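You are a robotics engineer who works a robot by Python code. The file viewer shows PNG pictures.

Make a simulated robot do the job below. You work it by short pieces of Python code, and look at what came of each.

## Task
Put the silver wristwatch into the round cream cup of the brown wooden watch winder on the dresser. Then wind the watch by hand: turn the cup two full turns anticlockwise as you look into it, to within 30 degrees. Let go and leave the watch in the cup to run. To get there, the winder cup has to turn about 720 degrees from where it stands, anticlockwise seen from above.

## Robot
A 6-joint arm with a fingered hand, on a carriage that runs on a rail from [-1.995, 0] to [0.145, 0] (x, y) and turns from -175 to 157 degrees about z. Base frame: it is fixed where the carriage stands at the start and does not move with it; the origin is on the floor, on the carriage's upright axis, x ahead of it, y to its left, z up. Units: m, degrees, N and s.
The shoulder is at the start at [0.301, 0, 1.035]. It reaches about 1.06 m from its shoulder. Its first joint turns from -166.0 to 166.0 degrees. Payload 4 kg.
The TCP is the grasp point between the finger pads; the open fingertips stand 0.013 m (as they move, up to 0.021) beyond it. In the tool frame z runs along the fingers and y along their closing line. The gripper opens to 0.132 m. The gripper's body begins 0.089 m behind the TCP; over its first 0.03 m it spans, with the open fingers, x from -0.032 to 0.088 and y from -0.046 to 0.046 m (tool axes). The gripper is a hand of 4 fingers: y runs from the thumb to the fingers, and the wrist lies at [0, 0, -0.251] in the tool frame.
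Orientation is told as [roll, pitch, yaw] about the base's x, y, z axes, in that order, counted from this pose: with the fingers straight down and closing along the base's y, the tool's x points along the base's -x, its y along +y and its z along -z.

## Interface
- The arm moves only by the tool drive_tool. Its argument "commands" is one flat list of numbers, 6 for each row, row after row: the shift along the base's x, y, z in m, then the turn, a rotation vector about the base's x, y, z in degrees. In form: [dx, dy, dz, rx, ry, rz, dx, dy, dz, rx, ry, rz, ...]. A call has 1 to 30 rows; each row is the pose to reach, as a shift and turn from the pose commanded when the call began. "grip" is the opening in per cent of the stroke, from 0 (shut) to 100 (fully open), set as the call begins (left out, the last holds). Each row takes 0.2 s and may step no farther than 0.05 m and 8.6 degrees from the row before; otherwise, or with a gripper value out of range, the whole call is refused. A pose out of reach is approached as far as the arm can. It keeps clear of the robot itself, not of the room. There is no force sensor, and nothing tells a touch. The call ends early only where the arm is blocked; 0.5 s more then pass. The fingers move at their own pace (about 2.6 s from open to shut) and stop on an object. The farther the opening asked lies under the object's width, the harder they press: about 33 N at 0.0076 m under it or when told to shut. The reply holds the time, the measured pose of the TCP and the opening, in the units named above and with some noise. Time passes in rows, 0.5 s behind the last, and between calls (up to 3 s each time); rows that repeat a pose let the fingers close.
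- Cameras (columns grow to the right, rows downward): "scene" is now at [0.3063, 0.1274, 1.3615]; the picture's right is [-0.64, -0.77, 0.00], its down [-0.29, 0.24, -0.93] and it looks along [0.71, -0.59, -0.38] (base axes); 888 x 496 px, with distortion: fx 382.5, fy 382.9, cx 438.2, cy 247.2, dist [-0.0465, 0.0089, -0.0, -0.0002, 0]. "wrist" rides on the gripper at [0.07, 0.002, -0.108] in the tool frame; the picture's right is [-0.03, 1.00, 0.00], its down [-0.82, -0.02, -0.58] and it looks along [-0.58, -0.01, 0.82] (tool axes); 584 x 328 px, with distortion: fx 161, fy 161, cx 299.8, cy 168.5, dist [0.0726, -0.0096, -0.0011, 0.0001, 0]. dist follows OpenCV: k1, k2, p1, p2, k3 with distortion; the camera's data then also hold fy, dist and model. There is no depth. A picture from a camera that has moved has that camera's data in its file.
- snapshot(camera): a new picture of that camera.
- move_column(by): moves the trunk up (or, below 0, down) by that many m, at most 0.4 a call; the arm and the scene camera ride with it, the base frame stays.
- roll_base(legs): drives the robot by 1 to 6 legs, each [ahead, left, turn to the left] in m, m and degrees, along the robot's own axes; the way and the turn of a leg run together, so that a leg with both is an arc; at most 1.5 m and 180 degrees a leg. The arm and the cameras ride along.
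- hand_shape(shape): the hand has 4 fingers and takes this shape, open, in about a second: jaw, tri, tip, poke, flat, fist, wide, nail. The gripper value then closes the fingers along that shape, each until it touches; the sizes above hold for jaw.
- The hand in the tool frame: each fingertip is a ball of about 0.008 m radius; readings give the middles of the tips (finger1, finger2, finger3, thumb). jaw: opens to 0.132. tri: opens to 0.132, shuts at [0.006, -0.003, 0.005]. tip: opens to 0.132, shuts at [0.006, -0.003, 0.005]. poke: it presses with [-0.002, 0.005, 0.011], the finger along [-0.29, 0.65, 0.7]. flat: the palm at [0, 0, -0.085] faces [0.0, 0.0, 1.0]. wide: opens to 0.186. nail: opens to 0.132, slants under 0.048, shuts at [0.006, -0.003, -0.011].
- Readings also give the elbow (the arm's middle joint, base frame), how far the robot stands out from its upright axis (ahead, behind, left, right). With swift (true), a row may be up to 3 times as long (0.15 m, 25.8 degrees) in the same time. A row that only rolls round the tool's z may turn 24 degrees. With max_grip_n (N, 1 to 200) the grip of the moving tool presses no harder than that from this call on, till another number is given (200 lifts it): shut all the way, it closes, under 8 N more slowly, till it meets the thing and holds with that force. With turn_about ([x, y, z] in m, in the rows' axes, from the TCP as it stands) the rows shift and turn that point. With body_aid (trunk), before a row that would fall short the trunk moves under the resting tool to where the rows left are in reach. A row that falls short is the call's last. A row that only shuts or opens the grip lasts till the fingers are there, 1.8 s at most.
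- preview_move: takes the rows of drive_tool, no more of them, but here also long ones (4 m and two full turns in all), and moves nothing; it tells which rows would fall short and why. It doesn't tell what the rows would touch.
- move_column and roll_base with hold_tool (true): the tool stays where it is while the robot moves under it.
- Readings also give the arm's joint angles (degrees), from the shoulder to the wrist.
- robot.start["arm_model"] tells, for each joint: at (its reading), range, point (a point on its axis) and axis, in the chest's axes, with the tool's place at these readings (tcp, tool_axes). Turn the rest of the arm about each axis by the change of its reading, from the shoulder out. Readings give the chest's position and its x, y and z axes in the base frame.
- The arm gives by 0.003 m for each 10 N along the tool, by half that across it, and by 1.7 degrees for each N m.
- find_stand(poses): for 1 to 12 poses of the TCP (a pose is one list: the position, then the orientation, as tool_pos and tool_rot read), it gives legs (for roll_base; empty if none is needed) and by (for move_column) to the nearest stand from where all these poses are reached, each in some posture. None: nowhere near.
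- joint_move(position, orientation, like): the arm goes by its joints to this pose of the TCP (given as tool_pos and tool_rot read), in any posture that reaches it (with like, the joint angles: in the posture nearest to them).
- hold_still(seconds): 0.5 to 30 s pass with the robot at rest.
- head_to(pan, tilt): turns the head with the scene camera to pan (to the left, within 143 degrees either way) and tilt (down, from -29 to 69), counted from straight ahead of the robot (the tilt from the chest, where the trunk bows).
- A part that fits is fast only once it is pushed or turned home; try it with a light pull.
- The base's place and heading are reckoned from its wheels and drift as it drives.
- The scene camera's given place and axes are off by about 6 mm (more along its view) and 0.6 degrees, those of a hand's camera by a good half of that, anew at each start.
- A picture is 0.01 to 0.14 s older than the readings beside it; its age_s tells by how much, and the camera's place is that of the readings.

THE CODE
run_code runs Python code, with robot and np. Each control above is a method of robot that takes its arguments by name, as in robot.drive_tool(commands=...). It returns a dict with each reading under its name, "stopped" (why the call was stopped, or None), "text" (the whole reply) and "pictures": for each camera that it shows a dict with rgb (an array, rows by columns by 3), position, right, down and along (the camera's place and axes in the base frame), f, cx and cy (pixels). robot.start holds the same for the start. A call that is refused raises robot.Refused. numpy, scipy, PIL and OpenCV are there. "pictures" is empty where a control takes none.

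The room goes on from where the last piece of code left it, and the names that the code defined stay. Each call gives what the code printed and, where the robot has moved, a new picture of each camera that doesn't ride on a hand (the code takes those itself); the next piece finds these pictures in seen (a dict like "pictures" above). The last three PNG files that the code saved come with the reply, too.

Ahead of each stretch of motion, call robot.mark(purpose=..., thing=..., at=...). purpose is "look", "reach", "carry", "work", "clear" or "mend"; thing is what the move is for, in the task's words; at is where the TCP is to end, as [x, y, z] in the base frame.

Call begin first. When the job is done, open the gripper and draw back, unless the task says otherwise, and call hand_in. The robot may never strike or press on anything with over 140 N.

Request:
begin()

```text
The code runs in /workdir/runs/start0.
time_s: 0.0
tool_pos: [0.3912, -0.4859, 1.2429]
tool_rot: [0.0, 0.0, 0.0]
grip_width: 0.1318
shape: jaw
fingertips: [[0.018, 0.074, 0.0056], [-0.018, 0.0733, 0.0056], [-0.0178, -0.0733, 0.0047], [0.018, -0.0744, 0.0056]]
joint angles: [79.5, 10.9, 0.0, 77.3, 0.0, 91.7, -169.5]
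elbow: [0.3245, -0.1214, 1.4416]
trunk travel left (down, up): [-0.35, 0.278]
robot x, y, heading: [-0.0005, -0.0035, 0.1]
stands out: [0.436, 2.225, 0.238, 0.569]
chest position: [0.3004, 0.0002, 1.0353]
chest axes: [[1.0, 0.0, 0.0], [0.0, 1.0, 0.0], [0.0, 0.0, 1.0]]
head pan, tilt: [-39.6, 22.3]
at 0 s; pictures: scene
```

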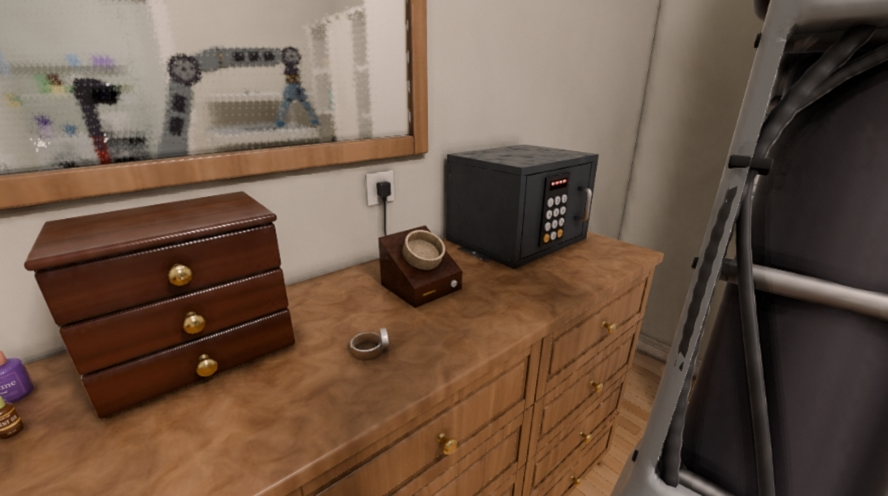

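```python
import json, cv2
from PIL import Image
s=robot.start
for k,v in s.items():
    if k=='pictures':
        for c,p in v.items():
            print(c,{a:(b if a!='rgb' else b.shape) for a,b in p.items()})
    else: print(k,v)
p=s['pictures']['scene']
im=Image.fromarray(p['rgb']); im.save('s0.png')
im.crop((330,190,500,380)).resize((170*6,190*6),Image.LANCZOS).save('c0.png')
print([m for m in dir(robot) if not m.startswith('_')])
w=robot.snapshot(camera='wrist')
print(w['text'])
pw=w['pictures']['wrist']; print({a:(b if a!='rgb' else b.shape) for a,b in pw.items()})
Image.fromarray(pw['rgb']).resize((584*2,328*2),Image.LANCZOS).save('w0.png')
```

```text
stopped None
text time_s: 0.0
tool_pos: [0.3912, -0.4859, 1.2429]
tool_rot: [0.0, 0.0, 0.0]
grip_width: 0.1318
shape: jaw
fingertips: [[0.018, 0.074, 0.0056], [-0.018, 0.0733, 0.0056], [-0.0178, -0.0733, 0.0047], [0.018, -0.0744, 0.0056]]
joint angles: [79.5, 10.9, 0.0, 77.3, 0.0, 91.7, -169.5]
elbow: [0.3245, -0.1214, 1.4416]
trunk travel left (down, up): [-0.35, 0.278]
robot x, y, heading: [-0.0005, -0.0035, 0.1]
stands out: [0.436, 2.225, 0.238, 0.569]
chest position: [0.3004, 0.0002, 1.0353]
chest axes: [[1.0, 0.0, 0.0], [0.0, 1.0, 0.0], [0.0, 0.0, 1.0]]
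head pan, tilt: [-39.6, 22.3]
time_s 0.0
tool_pos [0.3912, -0.4859, 1.2429]
tool_rot [0.0, 0.0, 0.0]
grip_width 0.1318
shape jaw
fingertips [[0.018, 0.074, 0.0056], [-0.018, 0.0733, 0.0056], [-0.0178, -0.0733, 0.0047], [0.018, -0.0744, 0.0056]]
joint angles [79.5, 10.9, 0.0, 77.3, 0.0, 91.7, -169.5]
elbow [0.3245, -0.1214, 1.4416]
trunk travel left (down, up) [-0.35, 0.278]
robot x, y, heading [-0.0005, -0.0035, 0.1]
stands out [0.436, 2.225, 0.238, 0.569]
chest position [0.3004, 0.0002, 1.0353]
chest axes [[1.0, 0.0, 0.0], [0.0, 1.0, 0.0], [0.0, 0.0, 1.0]]
head pan, tilt [-39.6, 22.3]
scene {'position': array([0.3063, 0.1274, 1.3615]), 'right': array([-0.638, -0.77 ,  0.   ]), 'down': array([-0.2927,  0.2425, -0.925 ]), 'along': array([ 0.7123, -0.5901, -0.3801]), 'f': 382.5, 'cx': 438.2, 'cy': 247.2, 'fy': 382.9, 'dist': array([-0.0465,  0.0089, -0.    , -0.0002,  0.    ]), 'model': 'radial', 'age_s': 0.047, 'rgb': (496, 888, 3)}
wrist {'position': array([ 0.3197, -0.486 ,  1.3521]), 'right': array([ 0.0247,  0.9997, -0.001 ]), 'down': array([ 0.8155, -0.0196,  0.5784]), 'along': array([ 0.5783, -0.0152, -0.8158]), 'f': 161.0, 'cx': 299.8, 'cy': 168.5, 'fy': 161.0, 'dist': array([ 0.0726, -0.0096, -0.0011,  0.0001,  0.    ]), 'model': 'radial', 'age_s': 0.042, 'rgb': (328, 584, 3)}
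arm_model {'at': [79.51, 10.92, 0.0, 77.35, 0.0, 91.73, -169.51], 'range': [[-164.0, 164.0], [-84.0, 118.0], [0.0, 0.0], [2.0, 147.0], [-164.0, 164.0], [-115.0, 115.0], [-172.0, 172.0]], 'point': [[0.0, 0.0, -0.1625], [0.0, 0.0, 0.0], [0.0044, -0.0237, 0.1249], [0.0218, -0.1176, 0.4087], [0.0435, -0.2347, 0.4524], [0.09, -0.486, 0.4601], [0.09, -0.486, 0.3901]], 'axis': [[0.0, 0.0, -1.0], [0.9833, 0.1821, 0.0], [0.0, 0.0, 0.0], [0.9833, 0.1821, 0.0], [0.182, -0.9828, 0.0302], [0.9833, 0.1821, -0.0001], [-0.0001, 0.0, -1.0]], 'slides': [False, False, False, False, False, False, False], 'tcp': [0.09, -0.486, 0.2088], 'tool_axes': [[-1.0, 0.0, 0.0001], [0.0, 1.0, 0.0], [-0.0001, 0.0, -1.0]]}
['Refused', 'start']
taken
{'position': array([ 0.3197, -0.486 ,  1.3521]), 'right': array([ 0.0247,  0.9997, -0.001 ]), 'down': array([ 0.8155, -0.0196,  0.5784]), 'along': array([ 0.5783, -0.0152, -0.8158]), 'f': 161.0, 'cx': 299.8, 'cy': 168.5, 'fy': 161.0, 'dist': array([ 0.0726, -0.0096, -0.0011,  0.0001,  0.    ]), 'model': 'radial', 'age_s': 0.042, 'rgb': (328, 584, 3)}
at 0 s; pictures: s0.png, c0.png, w0.png
```

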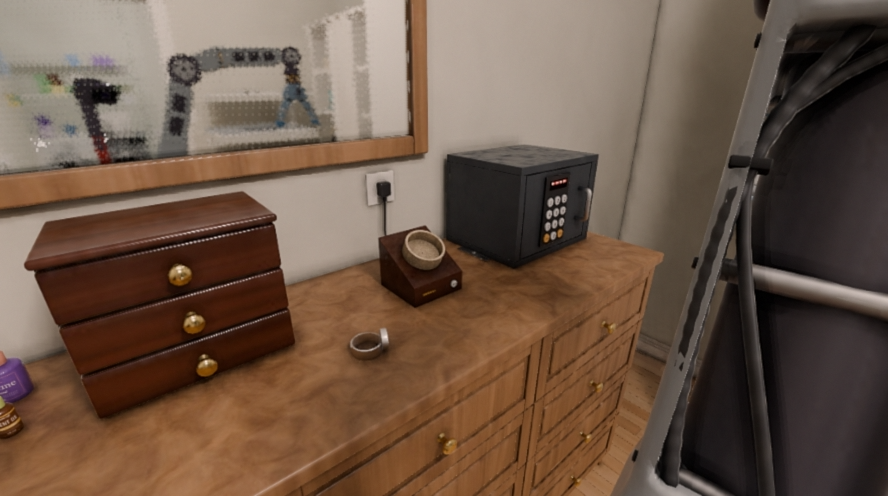

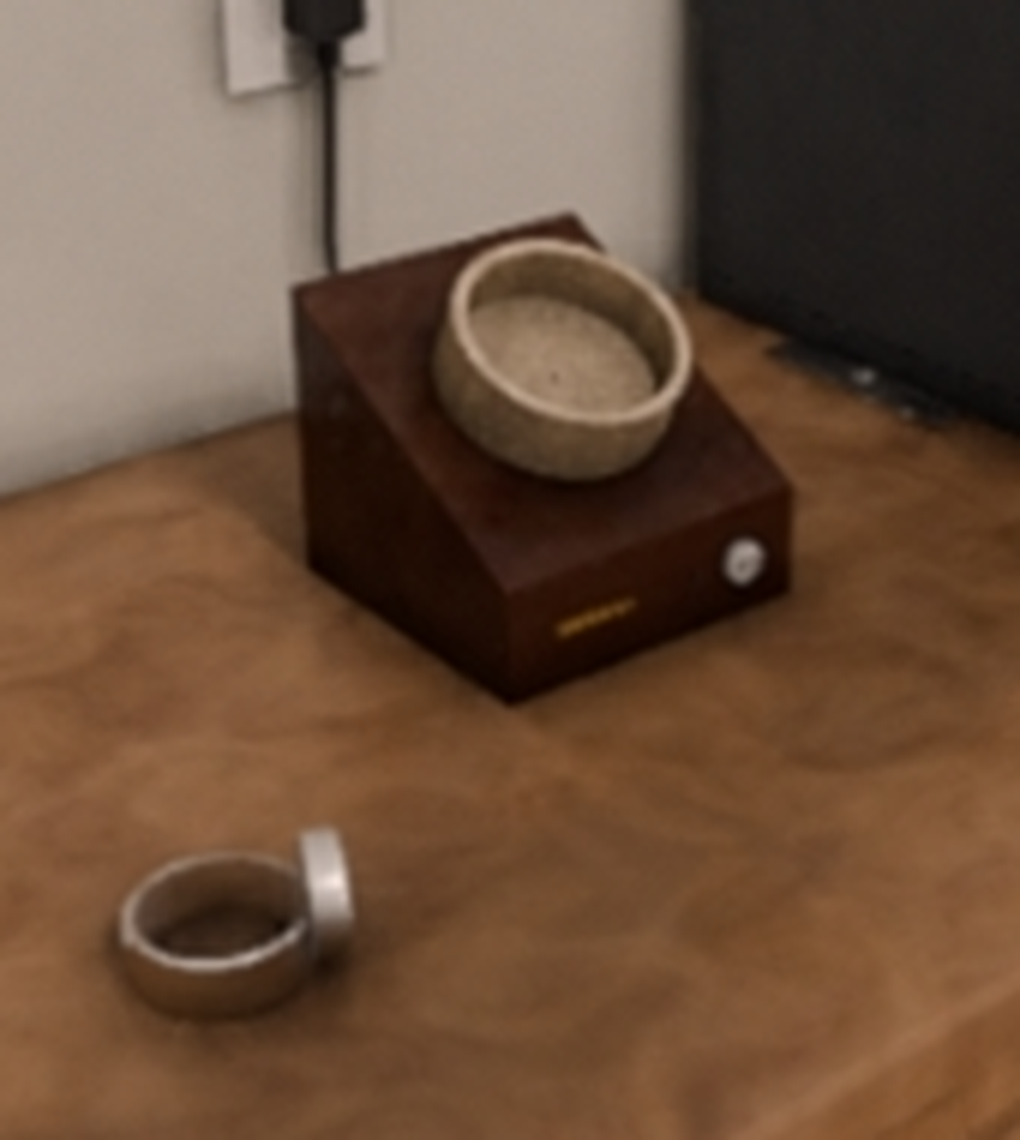

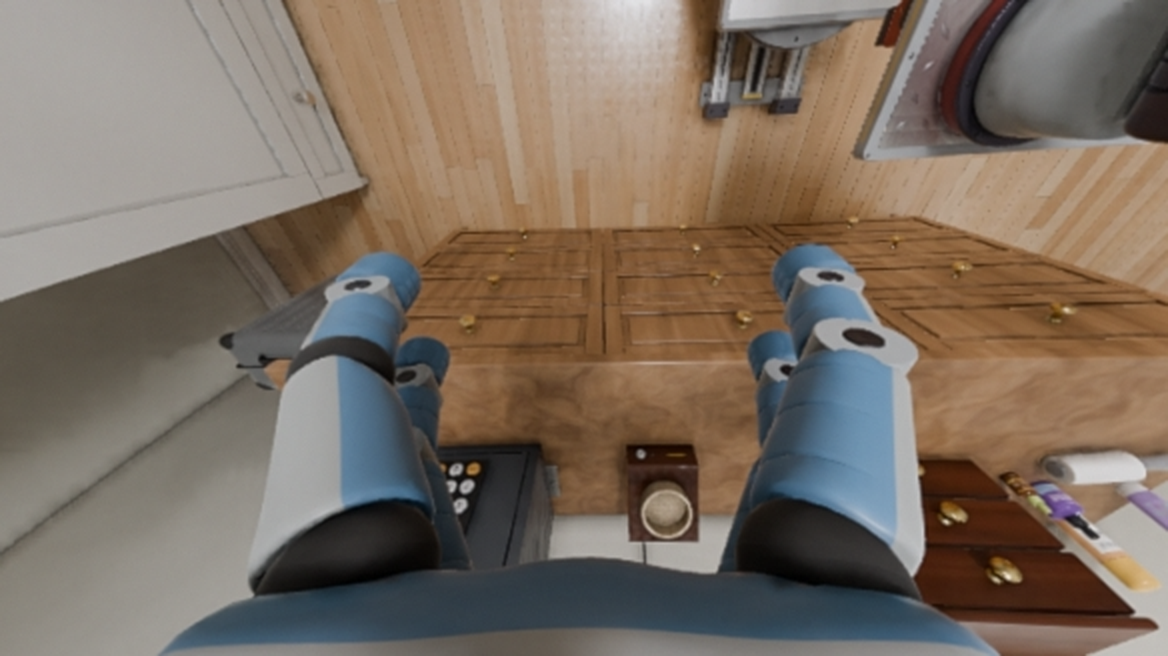

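```python
from scipy.spatial.transform import Rotation as Rot
from scipy.optimize import least_squares
np.set_printoptions(precision=4,suppress=True)
def Kof(p): return np.array([[p['f'],0,p['cx']],[0,p.get('fy',p['f']),p['cy']],[0,0,1.]])
def Rof(p):
    M=np.array([p['right'],p['down'],p['along']],float)
    U,_,Vt=np.linalg.svd(M); return U@Vt
def ray(p,u,v):
    x=cv2.undistortPointsIter(np.array([[[u,v]]],float),Kof(p),np.array(p['dist'],float),None,None,(3,100,1e-10))[0,0]
    d=Rof(p).T@np.array([x[0],x[1],1.]); return d/np.linalg.norm(d)
def proj(p,X):
    X=np.atleast_2d(np.array(X,float))
    Xc=(X-np.array(p['position']))@Rof(p).T
    return cv2.projectPoints(Xc,np.zeros(3),np.zeros(3),Kof(p),np.array(p['dist'],float))[0][:,0]
def onz(p,u,v,z):
    d=ray(p,u,v);o=np.array(p['position']);return o+d*(z-o[2])/d[2]
def tri(obs):
    A=np.zeros((3,3));b=np.zeros(3)
    for p,u,v in obs:
        d=ray(p,u,v);M=np.eye(3)-np.outer(d,d);A+=M;b+=M@np.array(p['position'])
    X=np.linalg.solve(A,b)
    return X,[ (proj(p,X)[0]-[u,v]).round(1) for p,u,v in obs]
def snap(cam,n=6):
    ps=[robot.snapshot(camera=cam)['pictures'][cam] for i in range(n)]
    p=dict(ps[-1]); p['rgb']=np.mean([q['rgb'].astype(float) for q in ps],0).round().astype(np.uint8)
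    for k in ['position','right','down','along']: p[k]=np.mean([q[k] for q in ps],0)
    return p
def crop(p,box,sc,name,pts=None,grid=10,gamma=1.0,lines=None):
    from PIL import ImageDraw
    rgb=(255*(p['rgb']/255.)**gamma).astype(np.uint8)
    im=Image.fromarray(rgb).crop(box).resize(((box[2]-box[0])*sc,(box[3]-box[1])*sc),Image.BICUBIC)
    d=ImageDraw.Draw(im)
    f=lambda u,v:((u-box[0]+.5)*sc,(v-box[1]+.5)*sc)
    if grid:
        for u in range((box[0]//grid+1)*grid,box[2],grid):
            x=f(u,0)[0]; d.line([(x,0),(x,8)],fill=(0,255,0)); d.text((x+2,8),str(u),fill=(0,255,0))
        for v in range((box[1]//grid+1)*grid,box[3],grid):
            y=f(0,v)[1]; d.line([(0,y),(8,y)],fill=(0,255,0)); d.text((10,y-4),str(v),fill=(0,255,0))
    if pts is not None:
        for u,v in pts:
            x,y=f(u,v); d.ellipse([x-1.5,y-1.5,x+1.5,y+1.5],fill=(0,255,255))
    if lines is not None:
        for L in lines: d.line([f(u,v) for u,v in L],fill=(0,255,255))
    im.save(name)
S0=snap('scene');W0=snap('wrist')
print(S0['position'],W0['position'])
crop(S0,(370,215,475,315),10,'a.png',gamma=0.7)
crop(W0,(300,210,365,285),14,'b.png',gamma=0.7)
crop(S0,(340,318,400,368),16,'c.png',gamma=0.8)
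```

```text
[0.3063 0.1274 1.3615] [ 0.3197 -0.486   1.3521]
at 0 s; pictures: a.png, b.png, c.png
```

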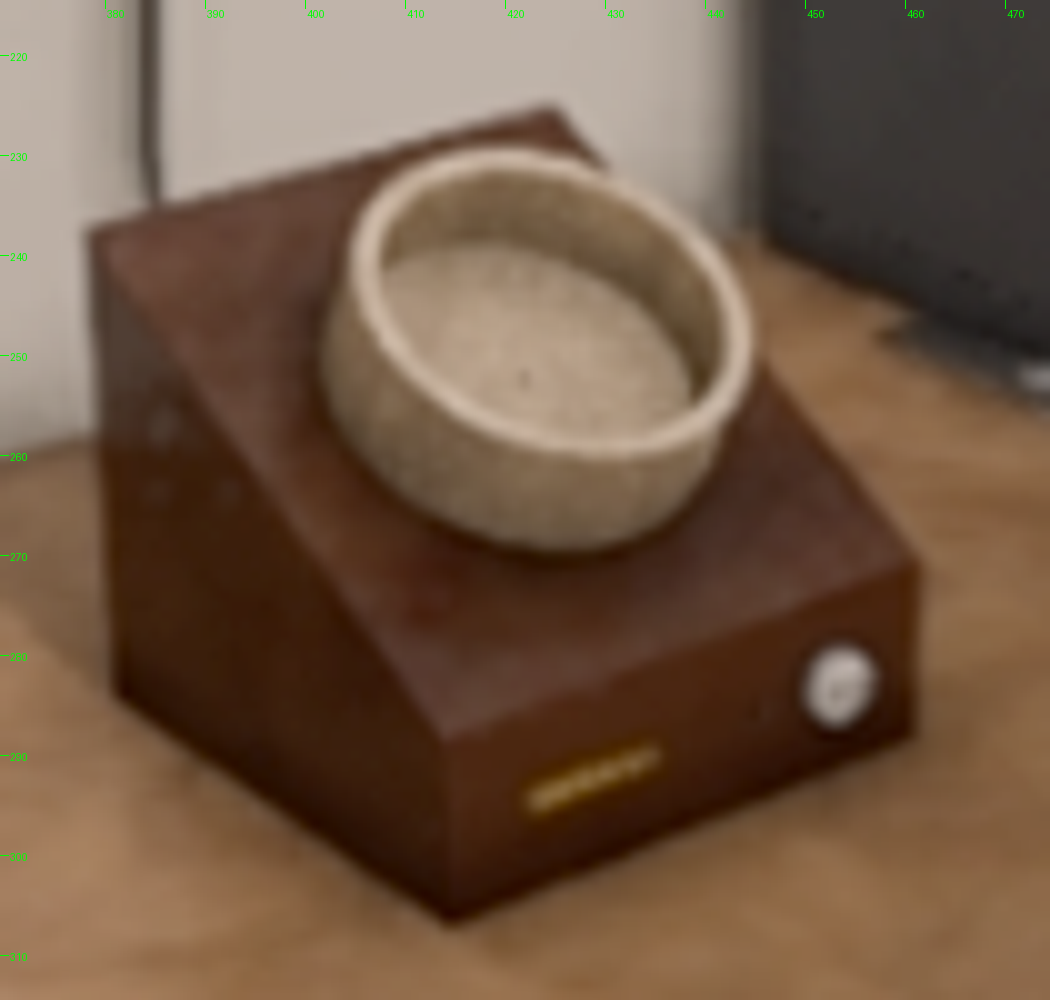

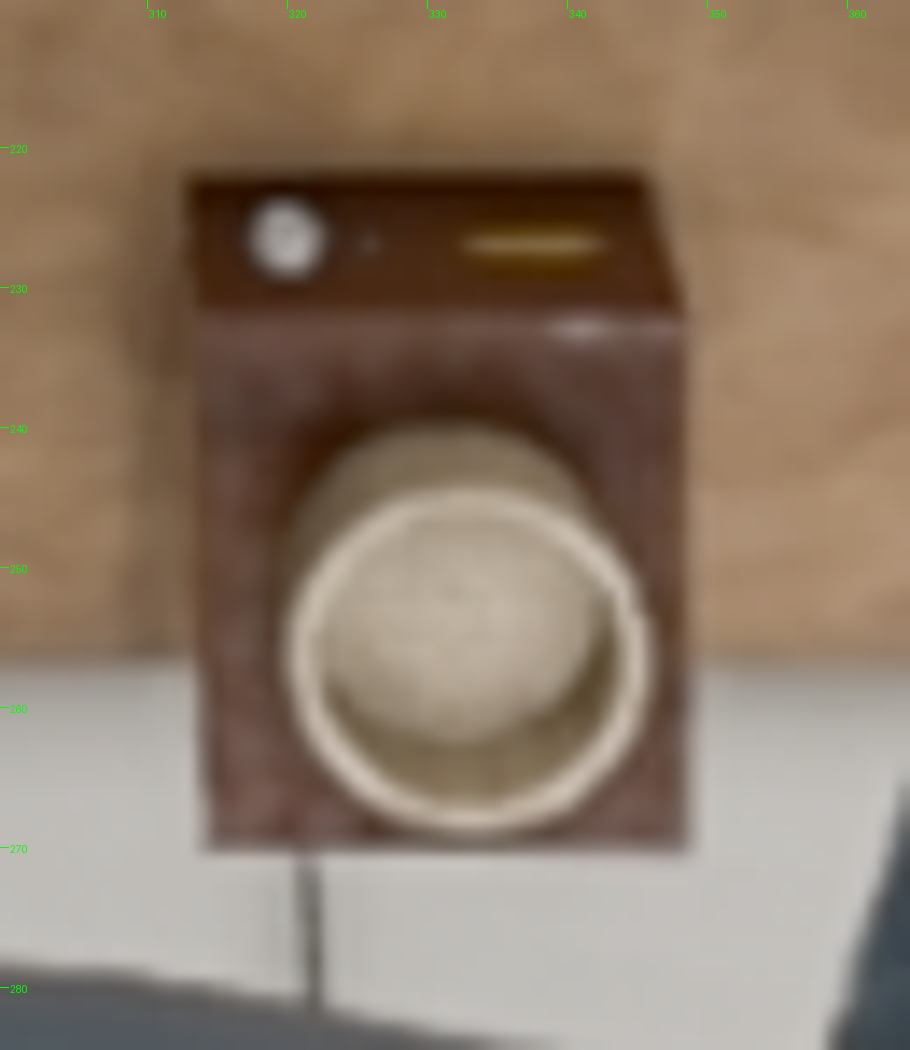

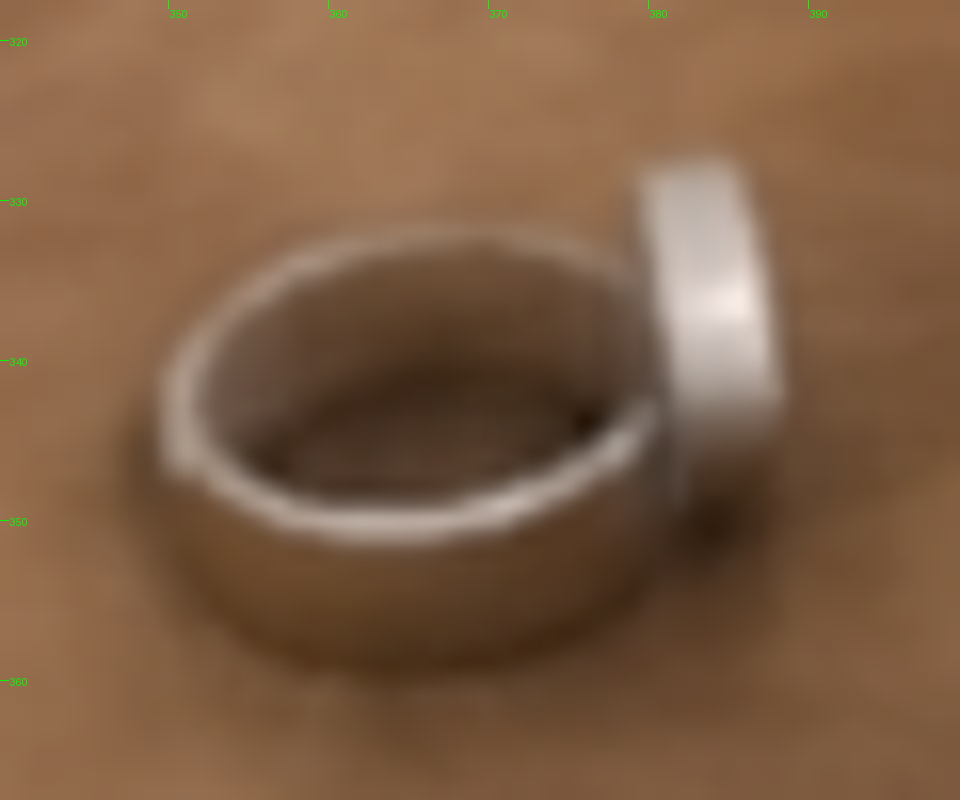

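```python
C={'flb':((414.5,307),(345.5,221.7)),'frb':((461,288),(312.7,222)),'flt':((414,288),(348.5,232)),'frt':((461.5,270.5),(313.5,231.7)),'blt':((378,237.3),(348.7,270.5)),'brt':((425,224.5),(314,270.3)),'knob':((453.3,283),(320,226.4)),'rimc':((424.5,244.7),(333,256.4))}
P={}
for k,(a,b) in C.items():
    X,e=tri([(S0,*a),(W0,*b)]);P[k]=X;print(k,X,e)
n=np.cross(P['blt']-P['frt'],P['flt']-P['brt']);n/=np.linalg.norm(n);n*=np.sign(n[2]);print(n,np.degrees(np.arccos(n[2])))
zt=(P['flb'][2]+P['frb'][2])/2
print(zt,onz(S0,380.7,284,zt))
for uv in [(365,360),(350,343),(365,341),(384,352)]: print(uv,onz(S0,*uv,zt),onz(S0,*uv,zt+.02))
for uv in [(260,492),(400,415),(540,336),(661,255),(590,233),(515,268),(445,239),(294,344),(100,418),(290,285),(378,258)]: print(uv,onz(S0,*uv,zt))
```

```text
flb [ 0.9131 -0.3054  0.9128] [array([-0.3, -0.8]), array([-0. , -0.5])]
frb [ 0.9114 -0.4456  0.9138] [array([-0.4, -0.9]), array([-0. , -0.6])]
flt [ 0.9126 -0.3051  0.9614] [array([-0.3, -0.8]), array([-0.1, -0.5])]
frt [ 0.9107 -0.4455  0.961 ] [array([-0.2, -0.6]), array([-0. , -0.4])]
blt [ 1.054  -0.3052  1.0391] [array([-0.2, -0.8]), array([-0.1, -0.6])]
brt [ 1.0529 -0.4462  1.04  ] [array([-0.1, -0.5]), array([-0. , -0.4])]
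knob [ 0.9081 -0.4169  0.9383] [array([-0.3, -0.8]), array([-0. , -0.5])]
rimc [ 0.9631 -0.3747  1.0303] [array([-0.2, -0.8]), array([-0.1, -0.6])]
[-0.4835  0.0069  0.8753] 28.917854744314585
0.9133086822808623 [ 1.0516 -0.3033  0.9133]
(365, 360) [ 0.819  -0.1262  0.9133] [ 0.7962 -0.1149  0.9333]
(350, 343) [ 0.8816 -0.1291  0.9133] [ 0.8559 -0.1176  0.9333]
(365, 341) [ 0.869  -0.1547  0.9133] [ 0.8438 -0.1421  0.9333]
(384, 352) [ 0.8168 -0.165   0.9133] [ 0.7941 -0.152   0.9333]
(260, 492) [0.6808 0.0991 0.9133]
(400, 415) [ 0.6738 -0.1028  0.9133]
(540, 336) [ 0.6622 -0.429   0.9133]
(661, 255) [ 0.6753 -1.041   0.9133]
(590, 233) [ 0.9135 -1.0492  0.9133]
(515, 268) [ 0.8977 -0.6346  0.9133]
(445, 239) [ 1.186  -0.6302  0.9133]
(294, 344) [ 0.9467 -0.0437  0.9133]
(100, 418) [0.9504 0.2552 0.9133]
(290, 285) [ 1.1913 -0.1247  0.9133]
(378, 258) [ 1.194  -0.3823  0.9133]
at 0 s; pictures: none, as the robot has not moved
```

```python
from scipy.ndimage import map_coordinates, gaussian_filter
def basis(n):
    n=np.array(n,float);n/=np.linalg.norm(n);a=np.cross([0,1,0],n);a/=np.linalg.norm(a);b=np.cross(n,a);return a,b,n
def circ(c,n,r,N=72,th=None):
    a,b,n=basis(n);t=np.linspace(0,2*np.pi,N,endpoint=False) if th is None else np.array(th)
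    return np.array(c)+r*(np.outer(np.cos(t),a)+np.outer(np.sin(t),b))
def gray(p): return p['rgb'].astype(float).mean(2)
def ridge(p,c,n,r,w=2.5,N=72):
    g=gray(p);uv=proj(p,circ(c,n,r,N));out=[]
    for i in range(N):
        t=uv[(i+1)%N]-uv[i-1];nn=np.array([t[1],-t[0]]);nn/=np.linalg.norm(nn)
        s=np.linspace(-w,w,51);q=uv[i]+np.outer(s,nn);v=map_coordinates(g,[q[:,1],q[:,0]],order=3)
        j=v.argmax()
        if 3<j<47: out.append(q[j])
    return np.array(out)
def cdist(p,pts,c,n,r):
    uv=proj(p,circ(c,n,r,720));d=pts[:,None]-uv[None];j=(d**2).sum(2).argmin(1)
    t=uv[(j+1)%720]-uv[j-1];nn=np.c_[t[:,1],-t[:,0]];nn/=np.linalg.norm(nn,axis=1)[:,None]
    return ((pts-uv[j])*nn).sum(1)
c=P['rimc'].copy();nn=n.copy();r=0.048
for it in range(3):
    ra=ridge(S0,c,nn,r);rb=ridge(W0,c,nn,r,1.8)
    def res(x):
        nv=np.array([x[3],x[4],1.]);return np.r_[cdist(S0,ra+[0,x[6]],x[:3],nv,x[5]),cdist(W0,rb,x[:3],nv,x[5])]
    o=least_squares(res,np.r_[c,nn[0]/nn[2],nn[1]/nn[2],r,0],loss='soft_l1',f_scale=.3,diff_step=None,x_scale=[.001]*3+[.02,.02,.001,1])
    c=o.x[:3];nn=np.array([o.x[3],o.x[4],1.]);nn/=np.linalg.norm(nn);r=o.x[5]
    print(c,nn,np.degrees(np.arccos(nn[2])),r,o.x[6],np.std(o.fun))
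print('rim above face',(c-P['flt'])@n)
L=lambda p,cc,rr,dv=0:[tuple(q) for q in np.vstack([proj(p,circ(cc,nn,rr)),proj(p,circ(cc,nn,rr))[:1]])-[0,dv]]
dv=o.x[6]
crop(S0,(395,220,455,280),16,'a.png',gamma=0.7,lines=[L(S0,c,r+.0025,dv),L(S0,c,r-.0025,dv),L(S0,c-nn*.024,r-.0025,dv),L(S0,c-nn*.03,r+.0025,dv)])
crop(W0,(312,232,354,274),22,'b.png',gamma=0.7,lines=[L(W0,c,r+.0025),L(W0,c,r-.0025),L(W0,c-nn*.024,r-.0025),L(W0,c-nn*.03,r+.0025)])
```

```text
[ 0.9606 -0.3752  1.0344] [-0.4794  0.0109  0.8775] 28.65732156160235 0.044911889387726264 -1.7772293469053715 0.10455899002531979
[ 0.9606 -0.3752  1.0347] [-0.4774  0.014   0.8786] 28.529787866455724 0.04486046804885951 -1.8539668681861678 0.31763287335829576
[ 0.9606 -0.3752  1.0346] [-0.4773  0.0148  0.8786] 28.52343913932781 0.044858029258417996 -1.8363694363197742 0.31561201902933944
rim above face 0.040431047259149304
at 0 s; pictures: a.png, b.png
```

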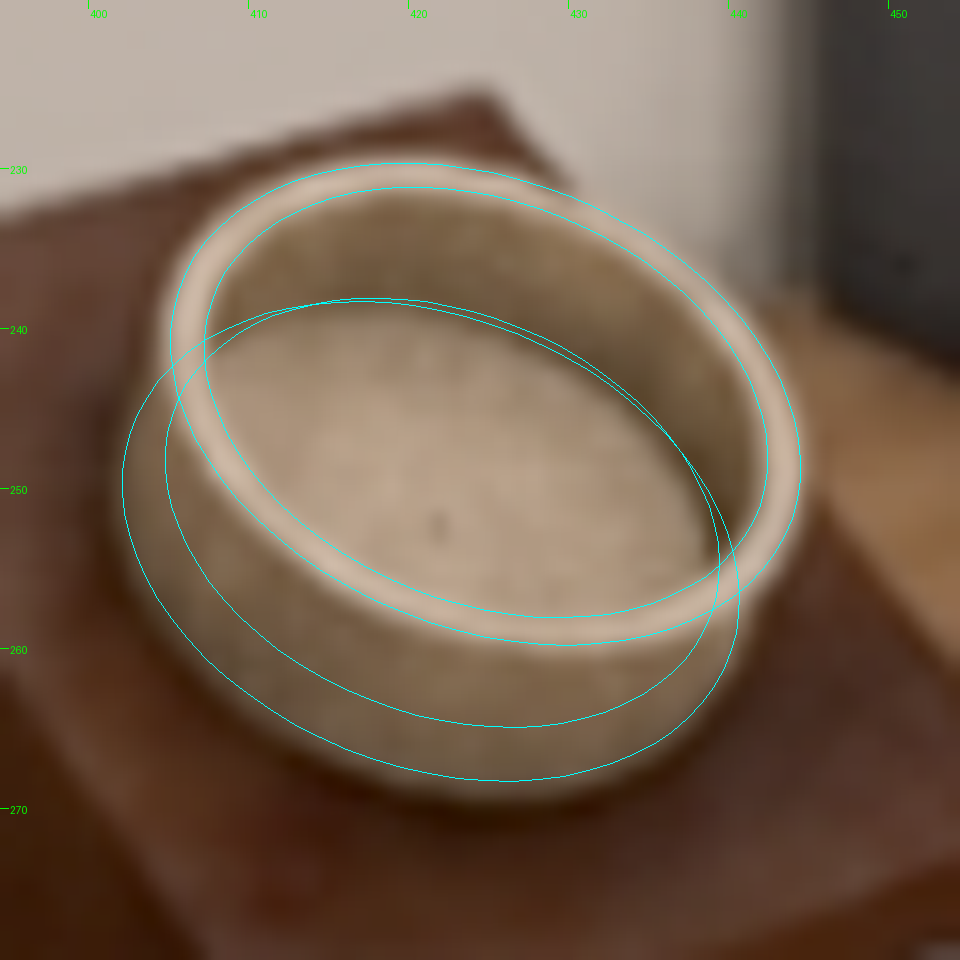

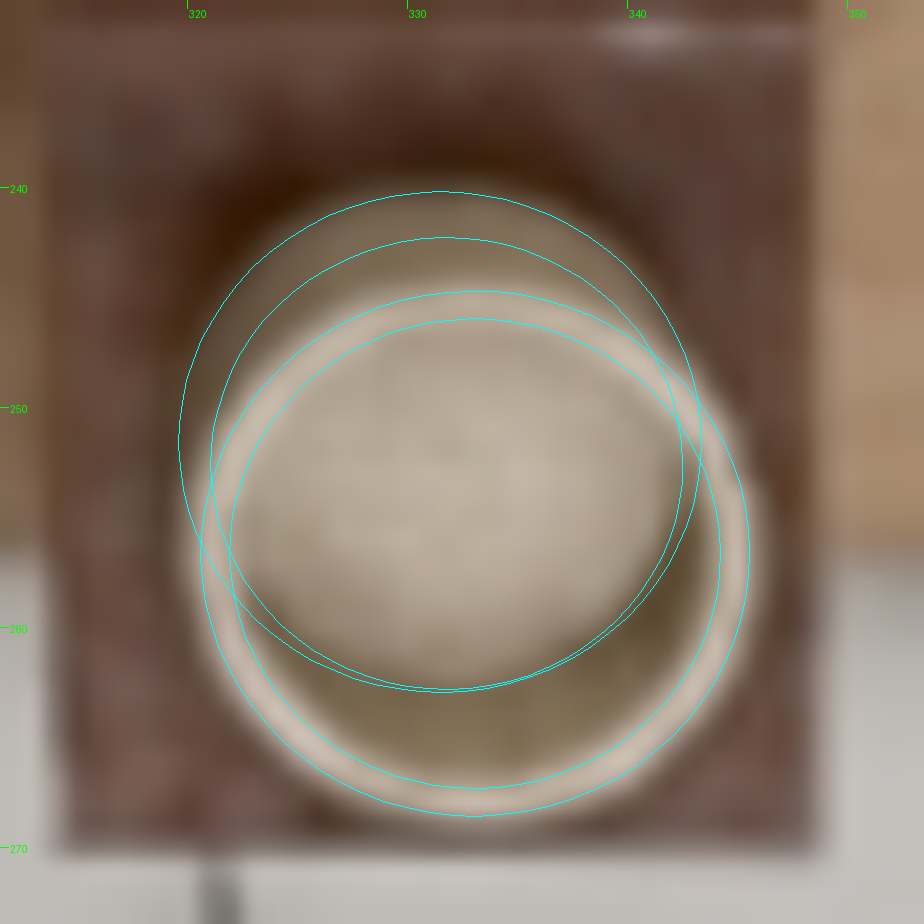

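```python
S0c=dict(S0);S0c['cy']=S0['cy']+1.8   # scene camera's small tilt error, seen against the wrist camera
def watch_lines(cx,cy,z0,az,R=.029,w=.02,t=.003,rh=.02,th=.012,Ra=None):
    Ra=Ra or R
    tilt=np.arctan2(rh-w/2,2*Ra)
    u=np.array([np.cos(az),np.sin(az),0]);z=np.array([0,0,1.]);v=np.cross(z,u)
    u2=u*np.cos(tilt)+z*np.sin(tilt);z2=np.cross(u2,v)
    cc=np.array([cx,cy,z0+Ra*np.sin(tilt)+w/2*np.cos(tilt)])
    T=np.linspace(0,2*np.pi,73)[:,None]
    ring=lambda a,b,h:cc+a*np.cos(T)*u2+b*np.sin(T)*v+h*z2
    hd=lambda d:cc+d*u2+rh*(np.cos(T)*v+np.sin(T)*z2)
    return [ring(Ra,R,w/2),ring(Ra-t,R-t,w/2),ring(Ra,R,-w/2),ring(Ra-t,R-t,-w/2),hd(Ra),hd(Ra+th)],cc,u2,v,z2
zt=0.915
print(onz(S0c,365.2,341.5,zt+.025))
x=onz(S0c,365.4,341.6,zt+.024)
Ls,cc,u2,v,z2=watch_lines(x[0],x[1],zt,np.radians(-117),R=.028,w=.02,rh=.02)
crop(S0c,(340,318,400,368),16,'c.png',gamma=0.8,lines=[[tuple(q) for q in proj(S0c,l)] for l in Ls])
print(cc)
for pose in [[0.84,-0.14,0.95,0,0,-27],[0.84,-0.14,0.95,0,0,63],[0.84,-0.14,0.95,0,0,-117]]:
    print(pose, robot.find_stand(poses=[pose])['text'])
```

```text
[ 0.8387 -0.1401  0.94  ]
[ 0.8394 -0.1409  0.9298]
[0.84, -0.14, 0.95, 0, 0, -27] legs: []
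by: 0.0
[0.84, -0.14, 0.95, 0, 0, 63] legs: []
by: 0.0
[0.84, -0.14, 0.95, 0, 0, -117] legs: []
by: 0.0
at 0 s; pictures: scene, c.png
```

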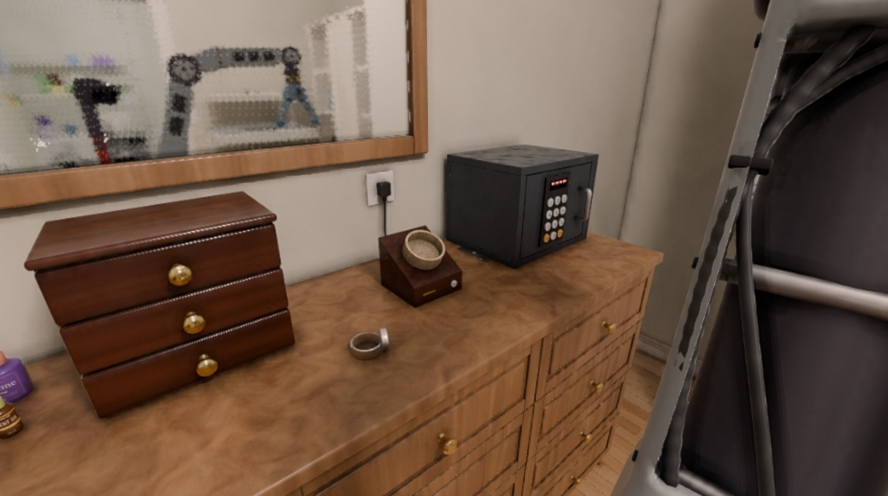

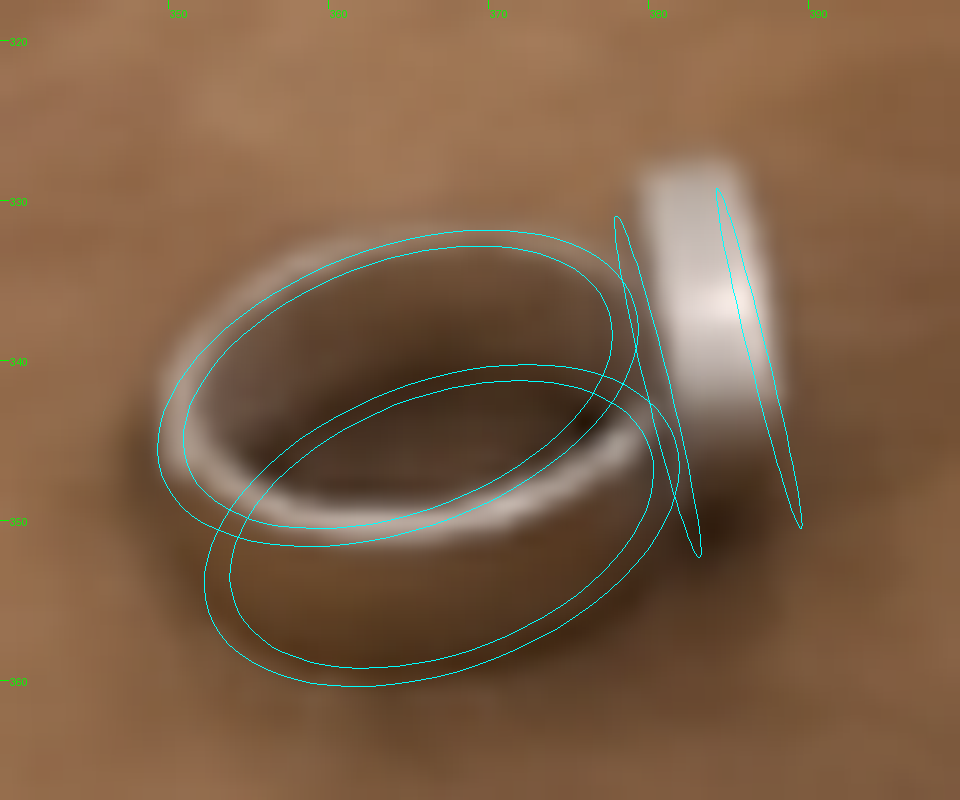

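```python
def watch_lines(cx,cy,z0,az,R=.029,w=.02,t=.003,rh=.02,th=.012,Ra=None,tilt=0,hz=None,hd0=None):
    Ra=Ra or R
    hz=rh if hz is None else hz
    hd0=Ra if hd0 is None else hd0
    u=np.array([np.cos(az),np.sin(az),0]);z=np.array([0,0,1.]);v=np.cross(z,u)
    u2=u*np.cos(tilt)+z*np.sin(tilt);z2=np.cross(u2,v)
    cc=np.array([cx,cy,z0+Ra*np.sin(tilt)+w/2*np.cos(tilt)])
    T=np.linspace(0,2*np.pi,73)[:,None]
    ring=lambda a,b,h:cc+a*np.cos(T)*u2+b*np.sin(T)*v+h*z2
    hd=lambda d:cc+d*u2+rh*(np.cos(T)*v+np.sin(T)*z2)+(hz-w/2)*z2
    return [ring(Ra,R,w/2),ring(Ra-t,R-t,w/2),ring(Ra,R,-w/2),ring(Ra-t,R-t,-w/2),hd(hd0),hd(hd0+th)],cc,u2,v,z2
x=onz(S0c,365.8,341.4,zt+.02)
Ls,cc,u2,v,z2=watch_lines(x[0],x[1],zt,np.radians(-119),R=.028,Ra=.0295,w=.02,rh=.02,hd0=.0285)
crop(S0c,(340,318,400,368),16,'c.png',gamma=0.8,lines=[[tuple(q) for q in proj(S0c,l)] for l in Ls])
print(cc)
```

```text
[ 0.8446 -0.1443  0.925 ]
at 0 s; pictures: c.png
```

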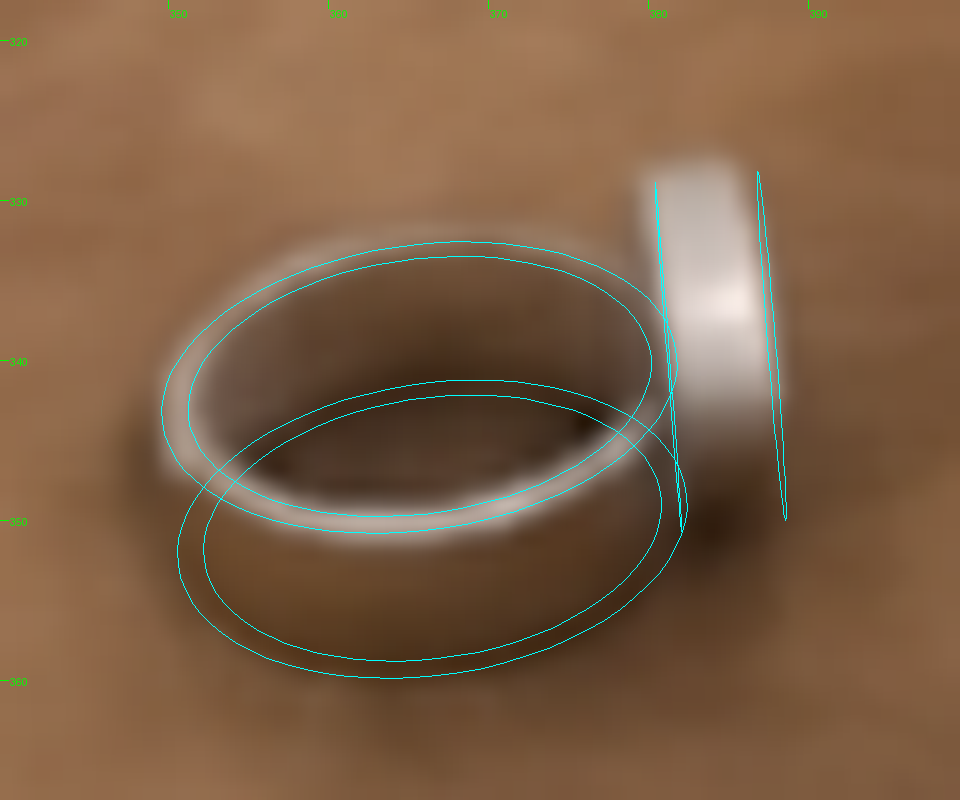

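```python
R0=np.diag([-1.,1,-1])
def Rt(rpy): return Rot.from_euler('xyz',rpy,degrees=True).as_matrix()@R0
def rpy(R): return Rot.from_matrix(R@R0.T).as_euler('xyz',degrees=True)
def Rax(ax,deg): ax=np.array(ax,float);return Rot.from_rotvec(ax/np.linalg.norm(ax)*np.radians(deg)).as_matrix()
cmd={'p':np.array([0.3908,-0.4859,1.2435]),'R':Rt([0,0,0])}
def rows_of(poses):
    out=[]
    for p,R in poses: out+=list(np.array(p)-cmd['p'])+list(np.degrees(Rot.from_matrix(R@cmd['R'].T).as_rotvec()))
    return [float(x) for x in out]
def show(r):
    print({k:r[k] for k in ['time_s','stopped','tool_pos','tool_rot','grip_width','joint angles','fingertips','chest position'] if k in r})
def drive(poses,**kw):
    global last
    r=robot.drive_tool(commands=rows_of(poses),**kw);last=r
    if r['stopped'] is None: cmd['p']=np.array(poses[-1][0],float);cmd['R']=poses[-1][1]
    else: print('STOPPED',r['text'])
    show(r);print('meas-cmd',np.array(r['tool_pos'])-cmd['p'],np.degrees(Rot.from_matrix(Rt(r['tool_rot'])@cmd['R'].T).as_rotvec()))
    return r
def ease(N,a=0.3):
    t=np.arange(1,N+1)/N;vm=1/(1-a)
    return np.where(t<a,vm*t*t/(2*a),np.where(t>1-a,1-vm*(1-t)**2/(2*a),vm*(t-a/2)))
def bez(Pts,s):
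    Q=[np.array(q,float) for q in Pts]
    while len(Q)>1: Q=[(1-s)*a+s*b for a,b in zip(Q[:-1],Q[1:])]
    return Q[0]
def path(ctrl,R1,N,a=0.3,rs=(0,1),start=None):
    p0,Ra=start or (cmd['p'],cmd['R'])
    Pts=[p0]+list(ctrl);ss=np.linspace(0,1,201);Q=np.array([bez(Pts,s) for s in ss]);l=np.r_[0,np.cumsum(np.linalg.norm(np.diff(Q,axis=0),axis=1))]
    rv=Rot.from_matrix(R1@Ra.T).as_rotvec();out=[]
    for e in ease(N,a):
        s=np.interp(e*l[-1],l,ss) if l[-1]>1e-9 else e
        f=np.clip((e-rs[0])/(rs[1]-rs[0]),0,1)
        out.append((bez(Pts,s),Rot.from_rotvec(rv*f).as_matrix()@Ra))
    return out
def steps(ps):
    q=[(cmd['p'],cmd['R'])]+ps
    return max(np.linalg.norm(b[0]-a[0]) for a,b in zip(q[:-1],q[1:])),max(np.degrees(Rot.from_matrix(b[1]@a[1].T).magnitude()) for a,b in zip(q[:-1],q[1:]))
AM=robot.start['arm_model'];chest=np.array(robot.start['chest position'])
def fk(q,full=False):
    R=np.eye(3);t=np.zeros(3);pts=[]
    for i in range(7):
        pt=np.array(AM['point'][i]);pts.append(R@pt+t+chest)
        if i==2: continue
        Ri=Rax(AM['axis'][i],q[i]-AM['at'][i]);t=t+R@(pt-Ri@pt);R=R@Ri
    p=R@np.array(AM['tcp'])+t+chest;Rr=R@np.array(AM['tool_axes']).T
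    return (p,Rr,pts) if full else (p,Rr)
def ik(p,R,q0):
    def f(x):
        a,b=fk(np.insert(x,2,0));return np.r_[(a-p)*5,Rot.from_matrix(b@R.T).as_rotvec()]
    o=least_squares(f,np.delete(q0,2));return np.insert(o.x,2,0),o.cost
cupc=c.copy();cupn=np.array([-0.484,0.005,0.875]);cupn/=np.linalg.norm(cupn)
def Rcup(psi,n=None):
    n=cupn if n is None else n
    ax=np.cross([0,0,1],n);return Rax(ax,np.degrees(np.arccos(n[2])))@Rt([0,0,psi])
hover=np.array([0.845,-0.183,1.04]);Rg=Rt([0,0,-27])
ps=path([[0.62,-0.34,1.22],[0.82,-0.20,1.16],hover],Rg,20);print(steps(ps))
print(robot.preview_move(commands=rows_of(ps))['text'])
q=np.array(AM['at'])
for p_,R_ in [ps[10],ps[-1],(hover-[0,0,.085],Rg),(cupc+cupn*.06,Rcup(-90)),(cupc,Rcup(-90)),(cupc,Rcup(-180)),(cupc,Rcup(-240))]:
    q,cst=ik(p_,R_,q);print(q.round(1),cst)
```

```text
(np.float64(0.04342198716699415), np.float64(1.9285714285714297))
every row is in reach
fingertips at the last pose, as now bent (base frame): [[0.863, -0.109, 1.035], [0.895, -0.125, 1.035], [0.827, -0.257, 1.035], [0.795, -0.241, 1.035]]
[  38.4    8.5    0.    89.5    0.    82.  -113. ] 1.1976791993795303e-23
[ 18.6  24.7   0.   88.7   0.   66.6 -81.6] 5.3710662492084353e-17
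[ 18.6  29.2   0.   95.2   0.   55.6 -81.6] 4.54768293426573e-16
[ 36.3  32.2   0.   74.   21.1  51.6 -46.2] 3.09401275697054e-14
[ 34.8  37.4   0.   73.   21.8  47.2 -46.5] 2.280710473013269e-18
[34.8 37.4  0.  73.  21.8 47.2 43.5] 1.0047504203525672e-18
[ 34.8  37.4   0.   73.   21.8  47.2 103.5] 4.879858439937558e-19
at 0 s; pictures: scene
```

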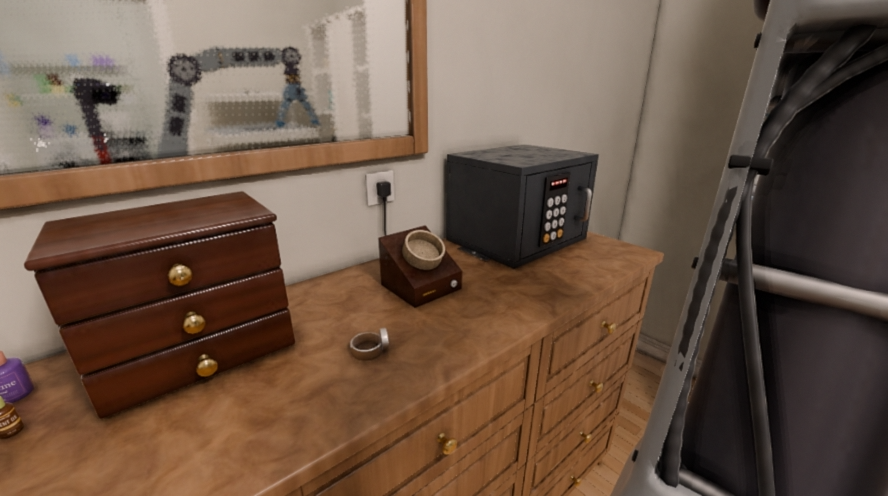

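```python
robot.mark(purpose='reach',thing='silver wristwatch',at=[0.845,-0.183,0.956])
r=drive(ps,grip=26)
W1=snap('wrist');S1=snap('scene')
Image.fromarray(W1['rgb']).resize((584*2,328*2),Image.LANCZOS).save('w.png')
Ls,cc,u2,v,z2=watch_lines(0.8446,-0.1443,zt,np.radians(-117),R=.029,Ra=.0295,w=.02,rh=.02,hd0=.028)
uv=proj(W1,cc)[0].astype(int);print(uv)
crop(W1,(uv[0]-70,uv[1]-50,uv[0]+50,uv[1]+50),9,'a.png',lines=[[tuple(q) for q in proj(W1,l)] for l in Ls])
```

```text
{'time_s': 4.4, 'stopped': None, 'tool_pos': [0.8461, -0.1831, 1.0385], 'tool_rot': [-0.1, 0.2, -26.9], 'grip_width': 0.0336, 'joint angles': [18.7, 24.9, 0.0, 88.5, 0.0, 66.8, -81.8], 'fingertips': [[0.0184, 0.0246, 0.0045], [-0.0176, 0.0245, 0.0053], [-0.0185, -0.0259, 0.0051], [0.0179, -0.0251, 0.0039]], 'chest position': [0.3004, 0.0002, 1.0353]}
meas-cmd [ 0.0011 -0.0001 -0.0015] [0.0015 0.2236 0.1002]
[327 102]
at 4 s; pictures: scene, w.png, a.png
```

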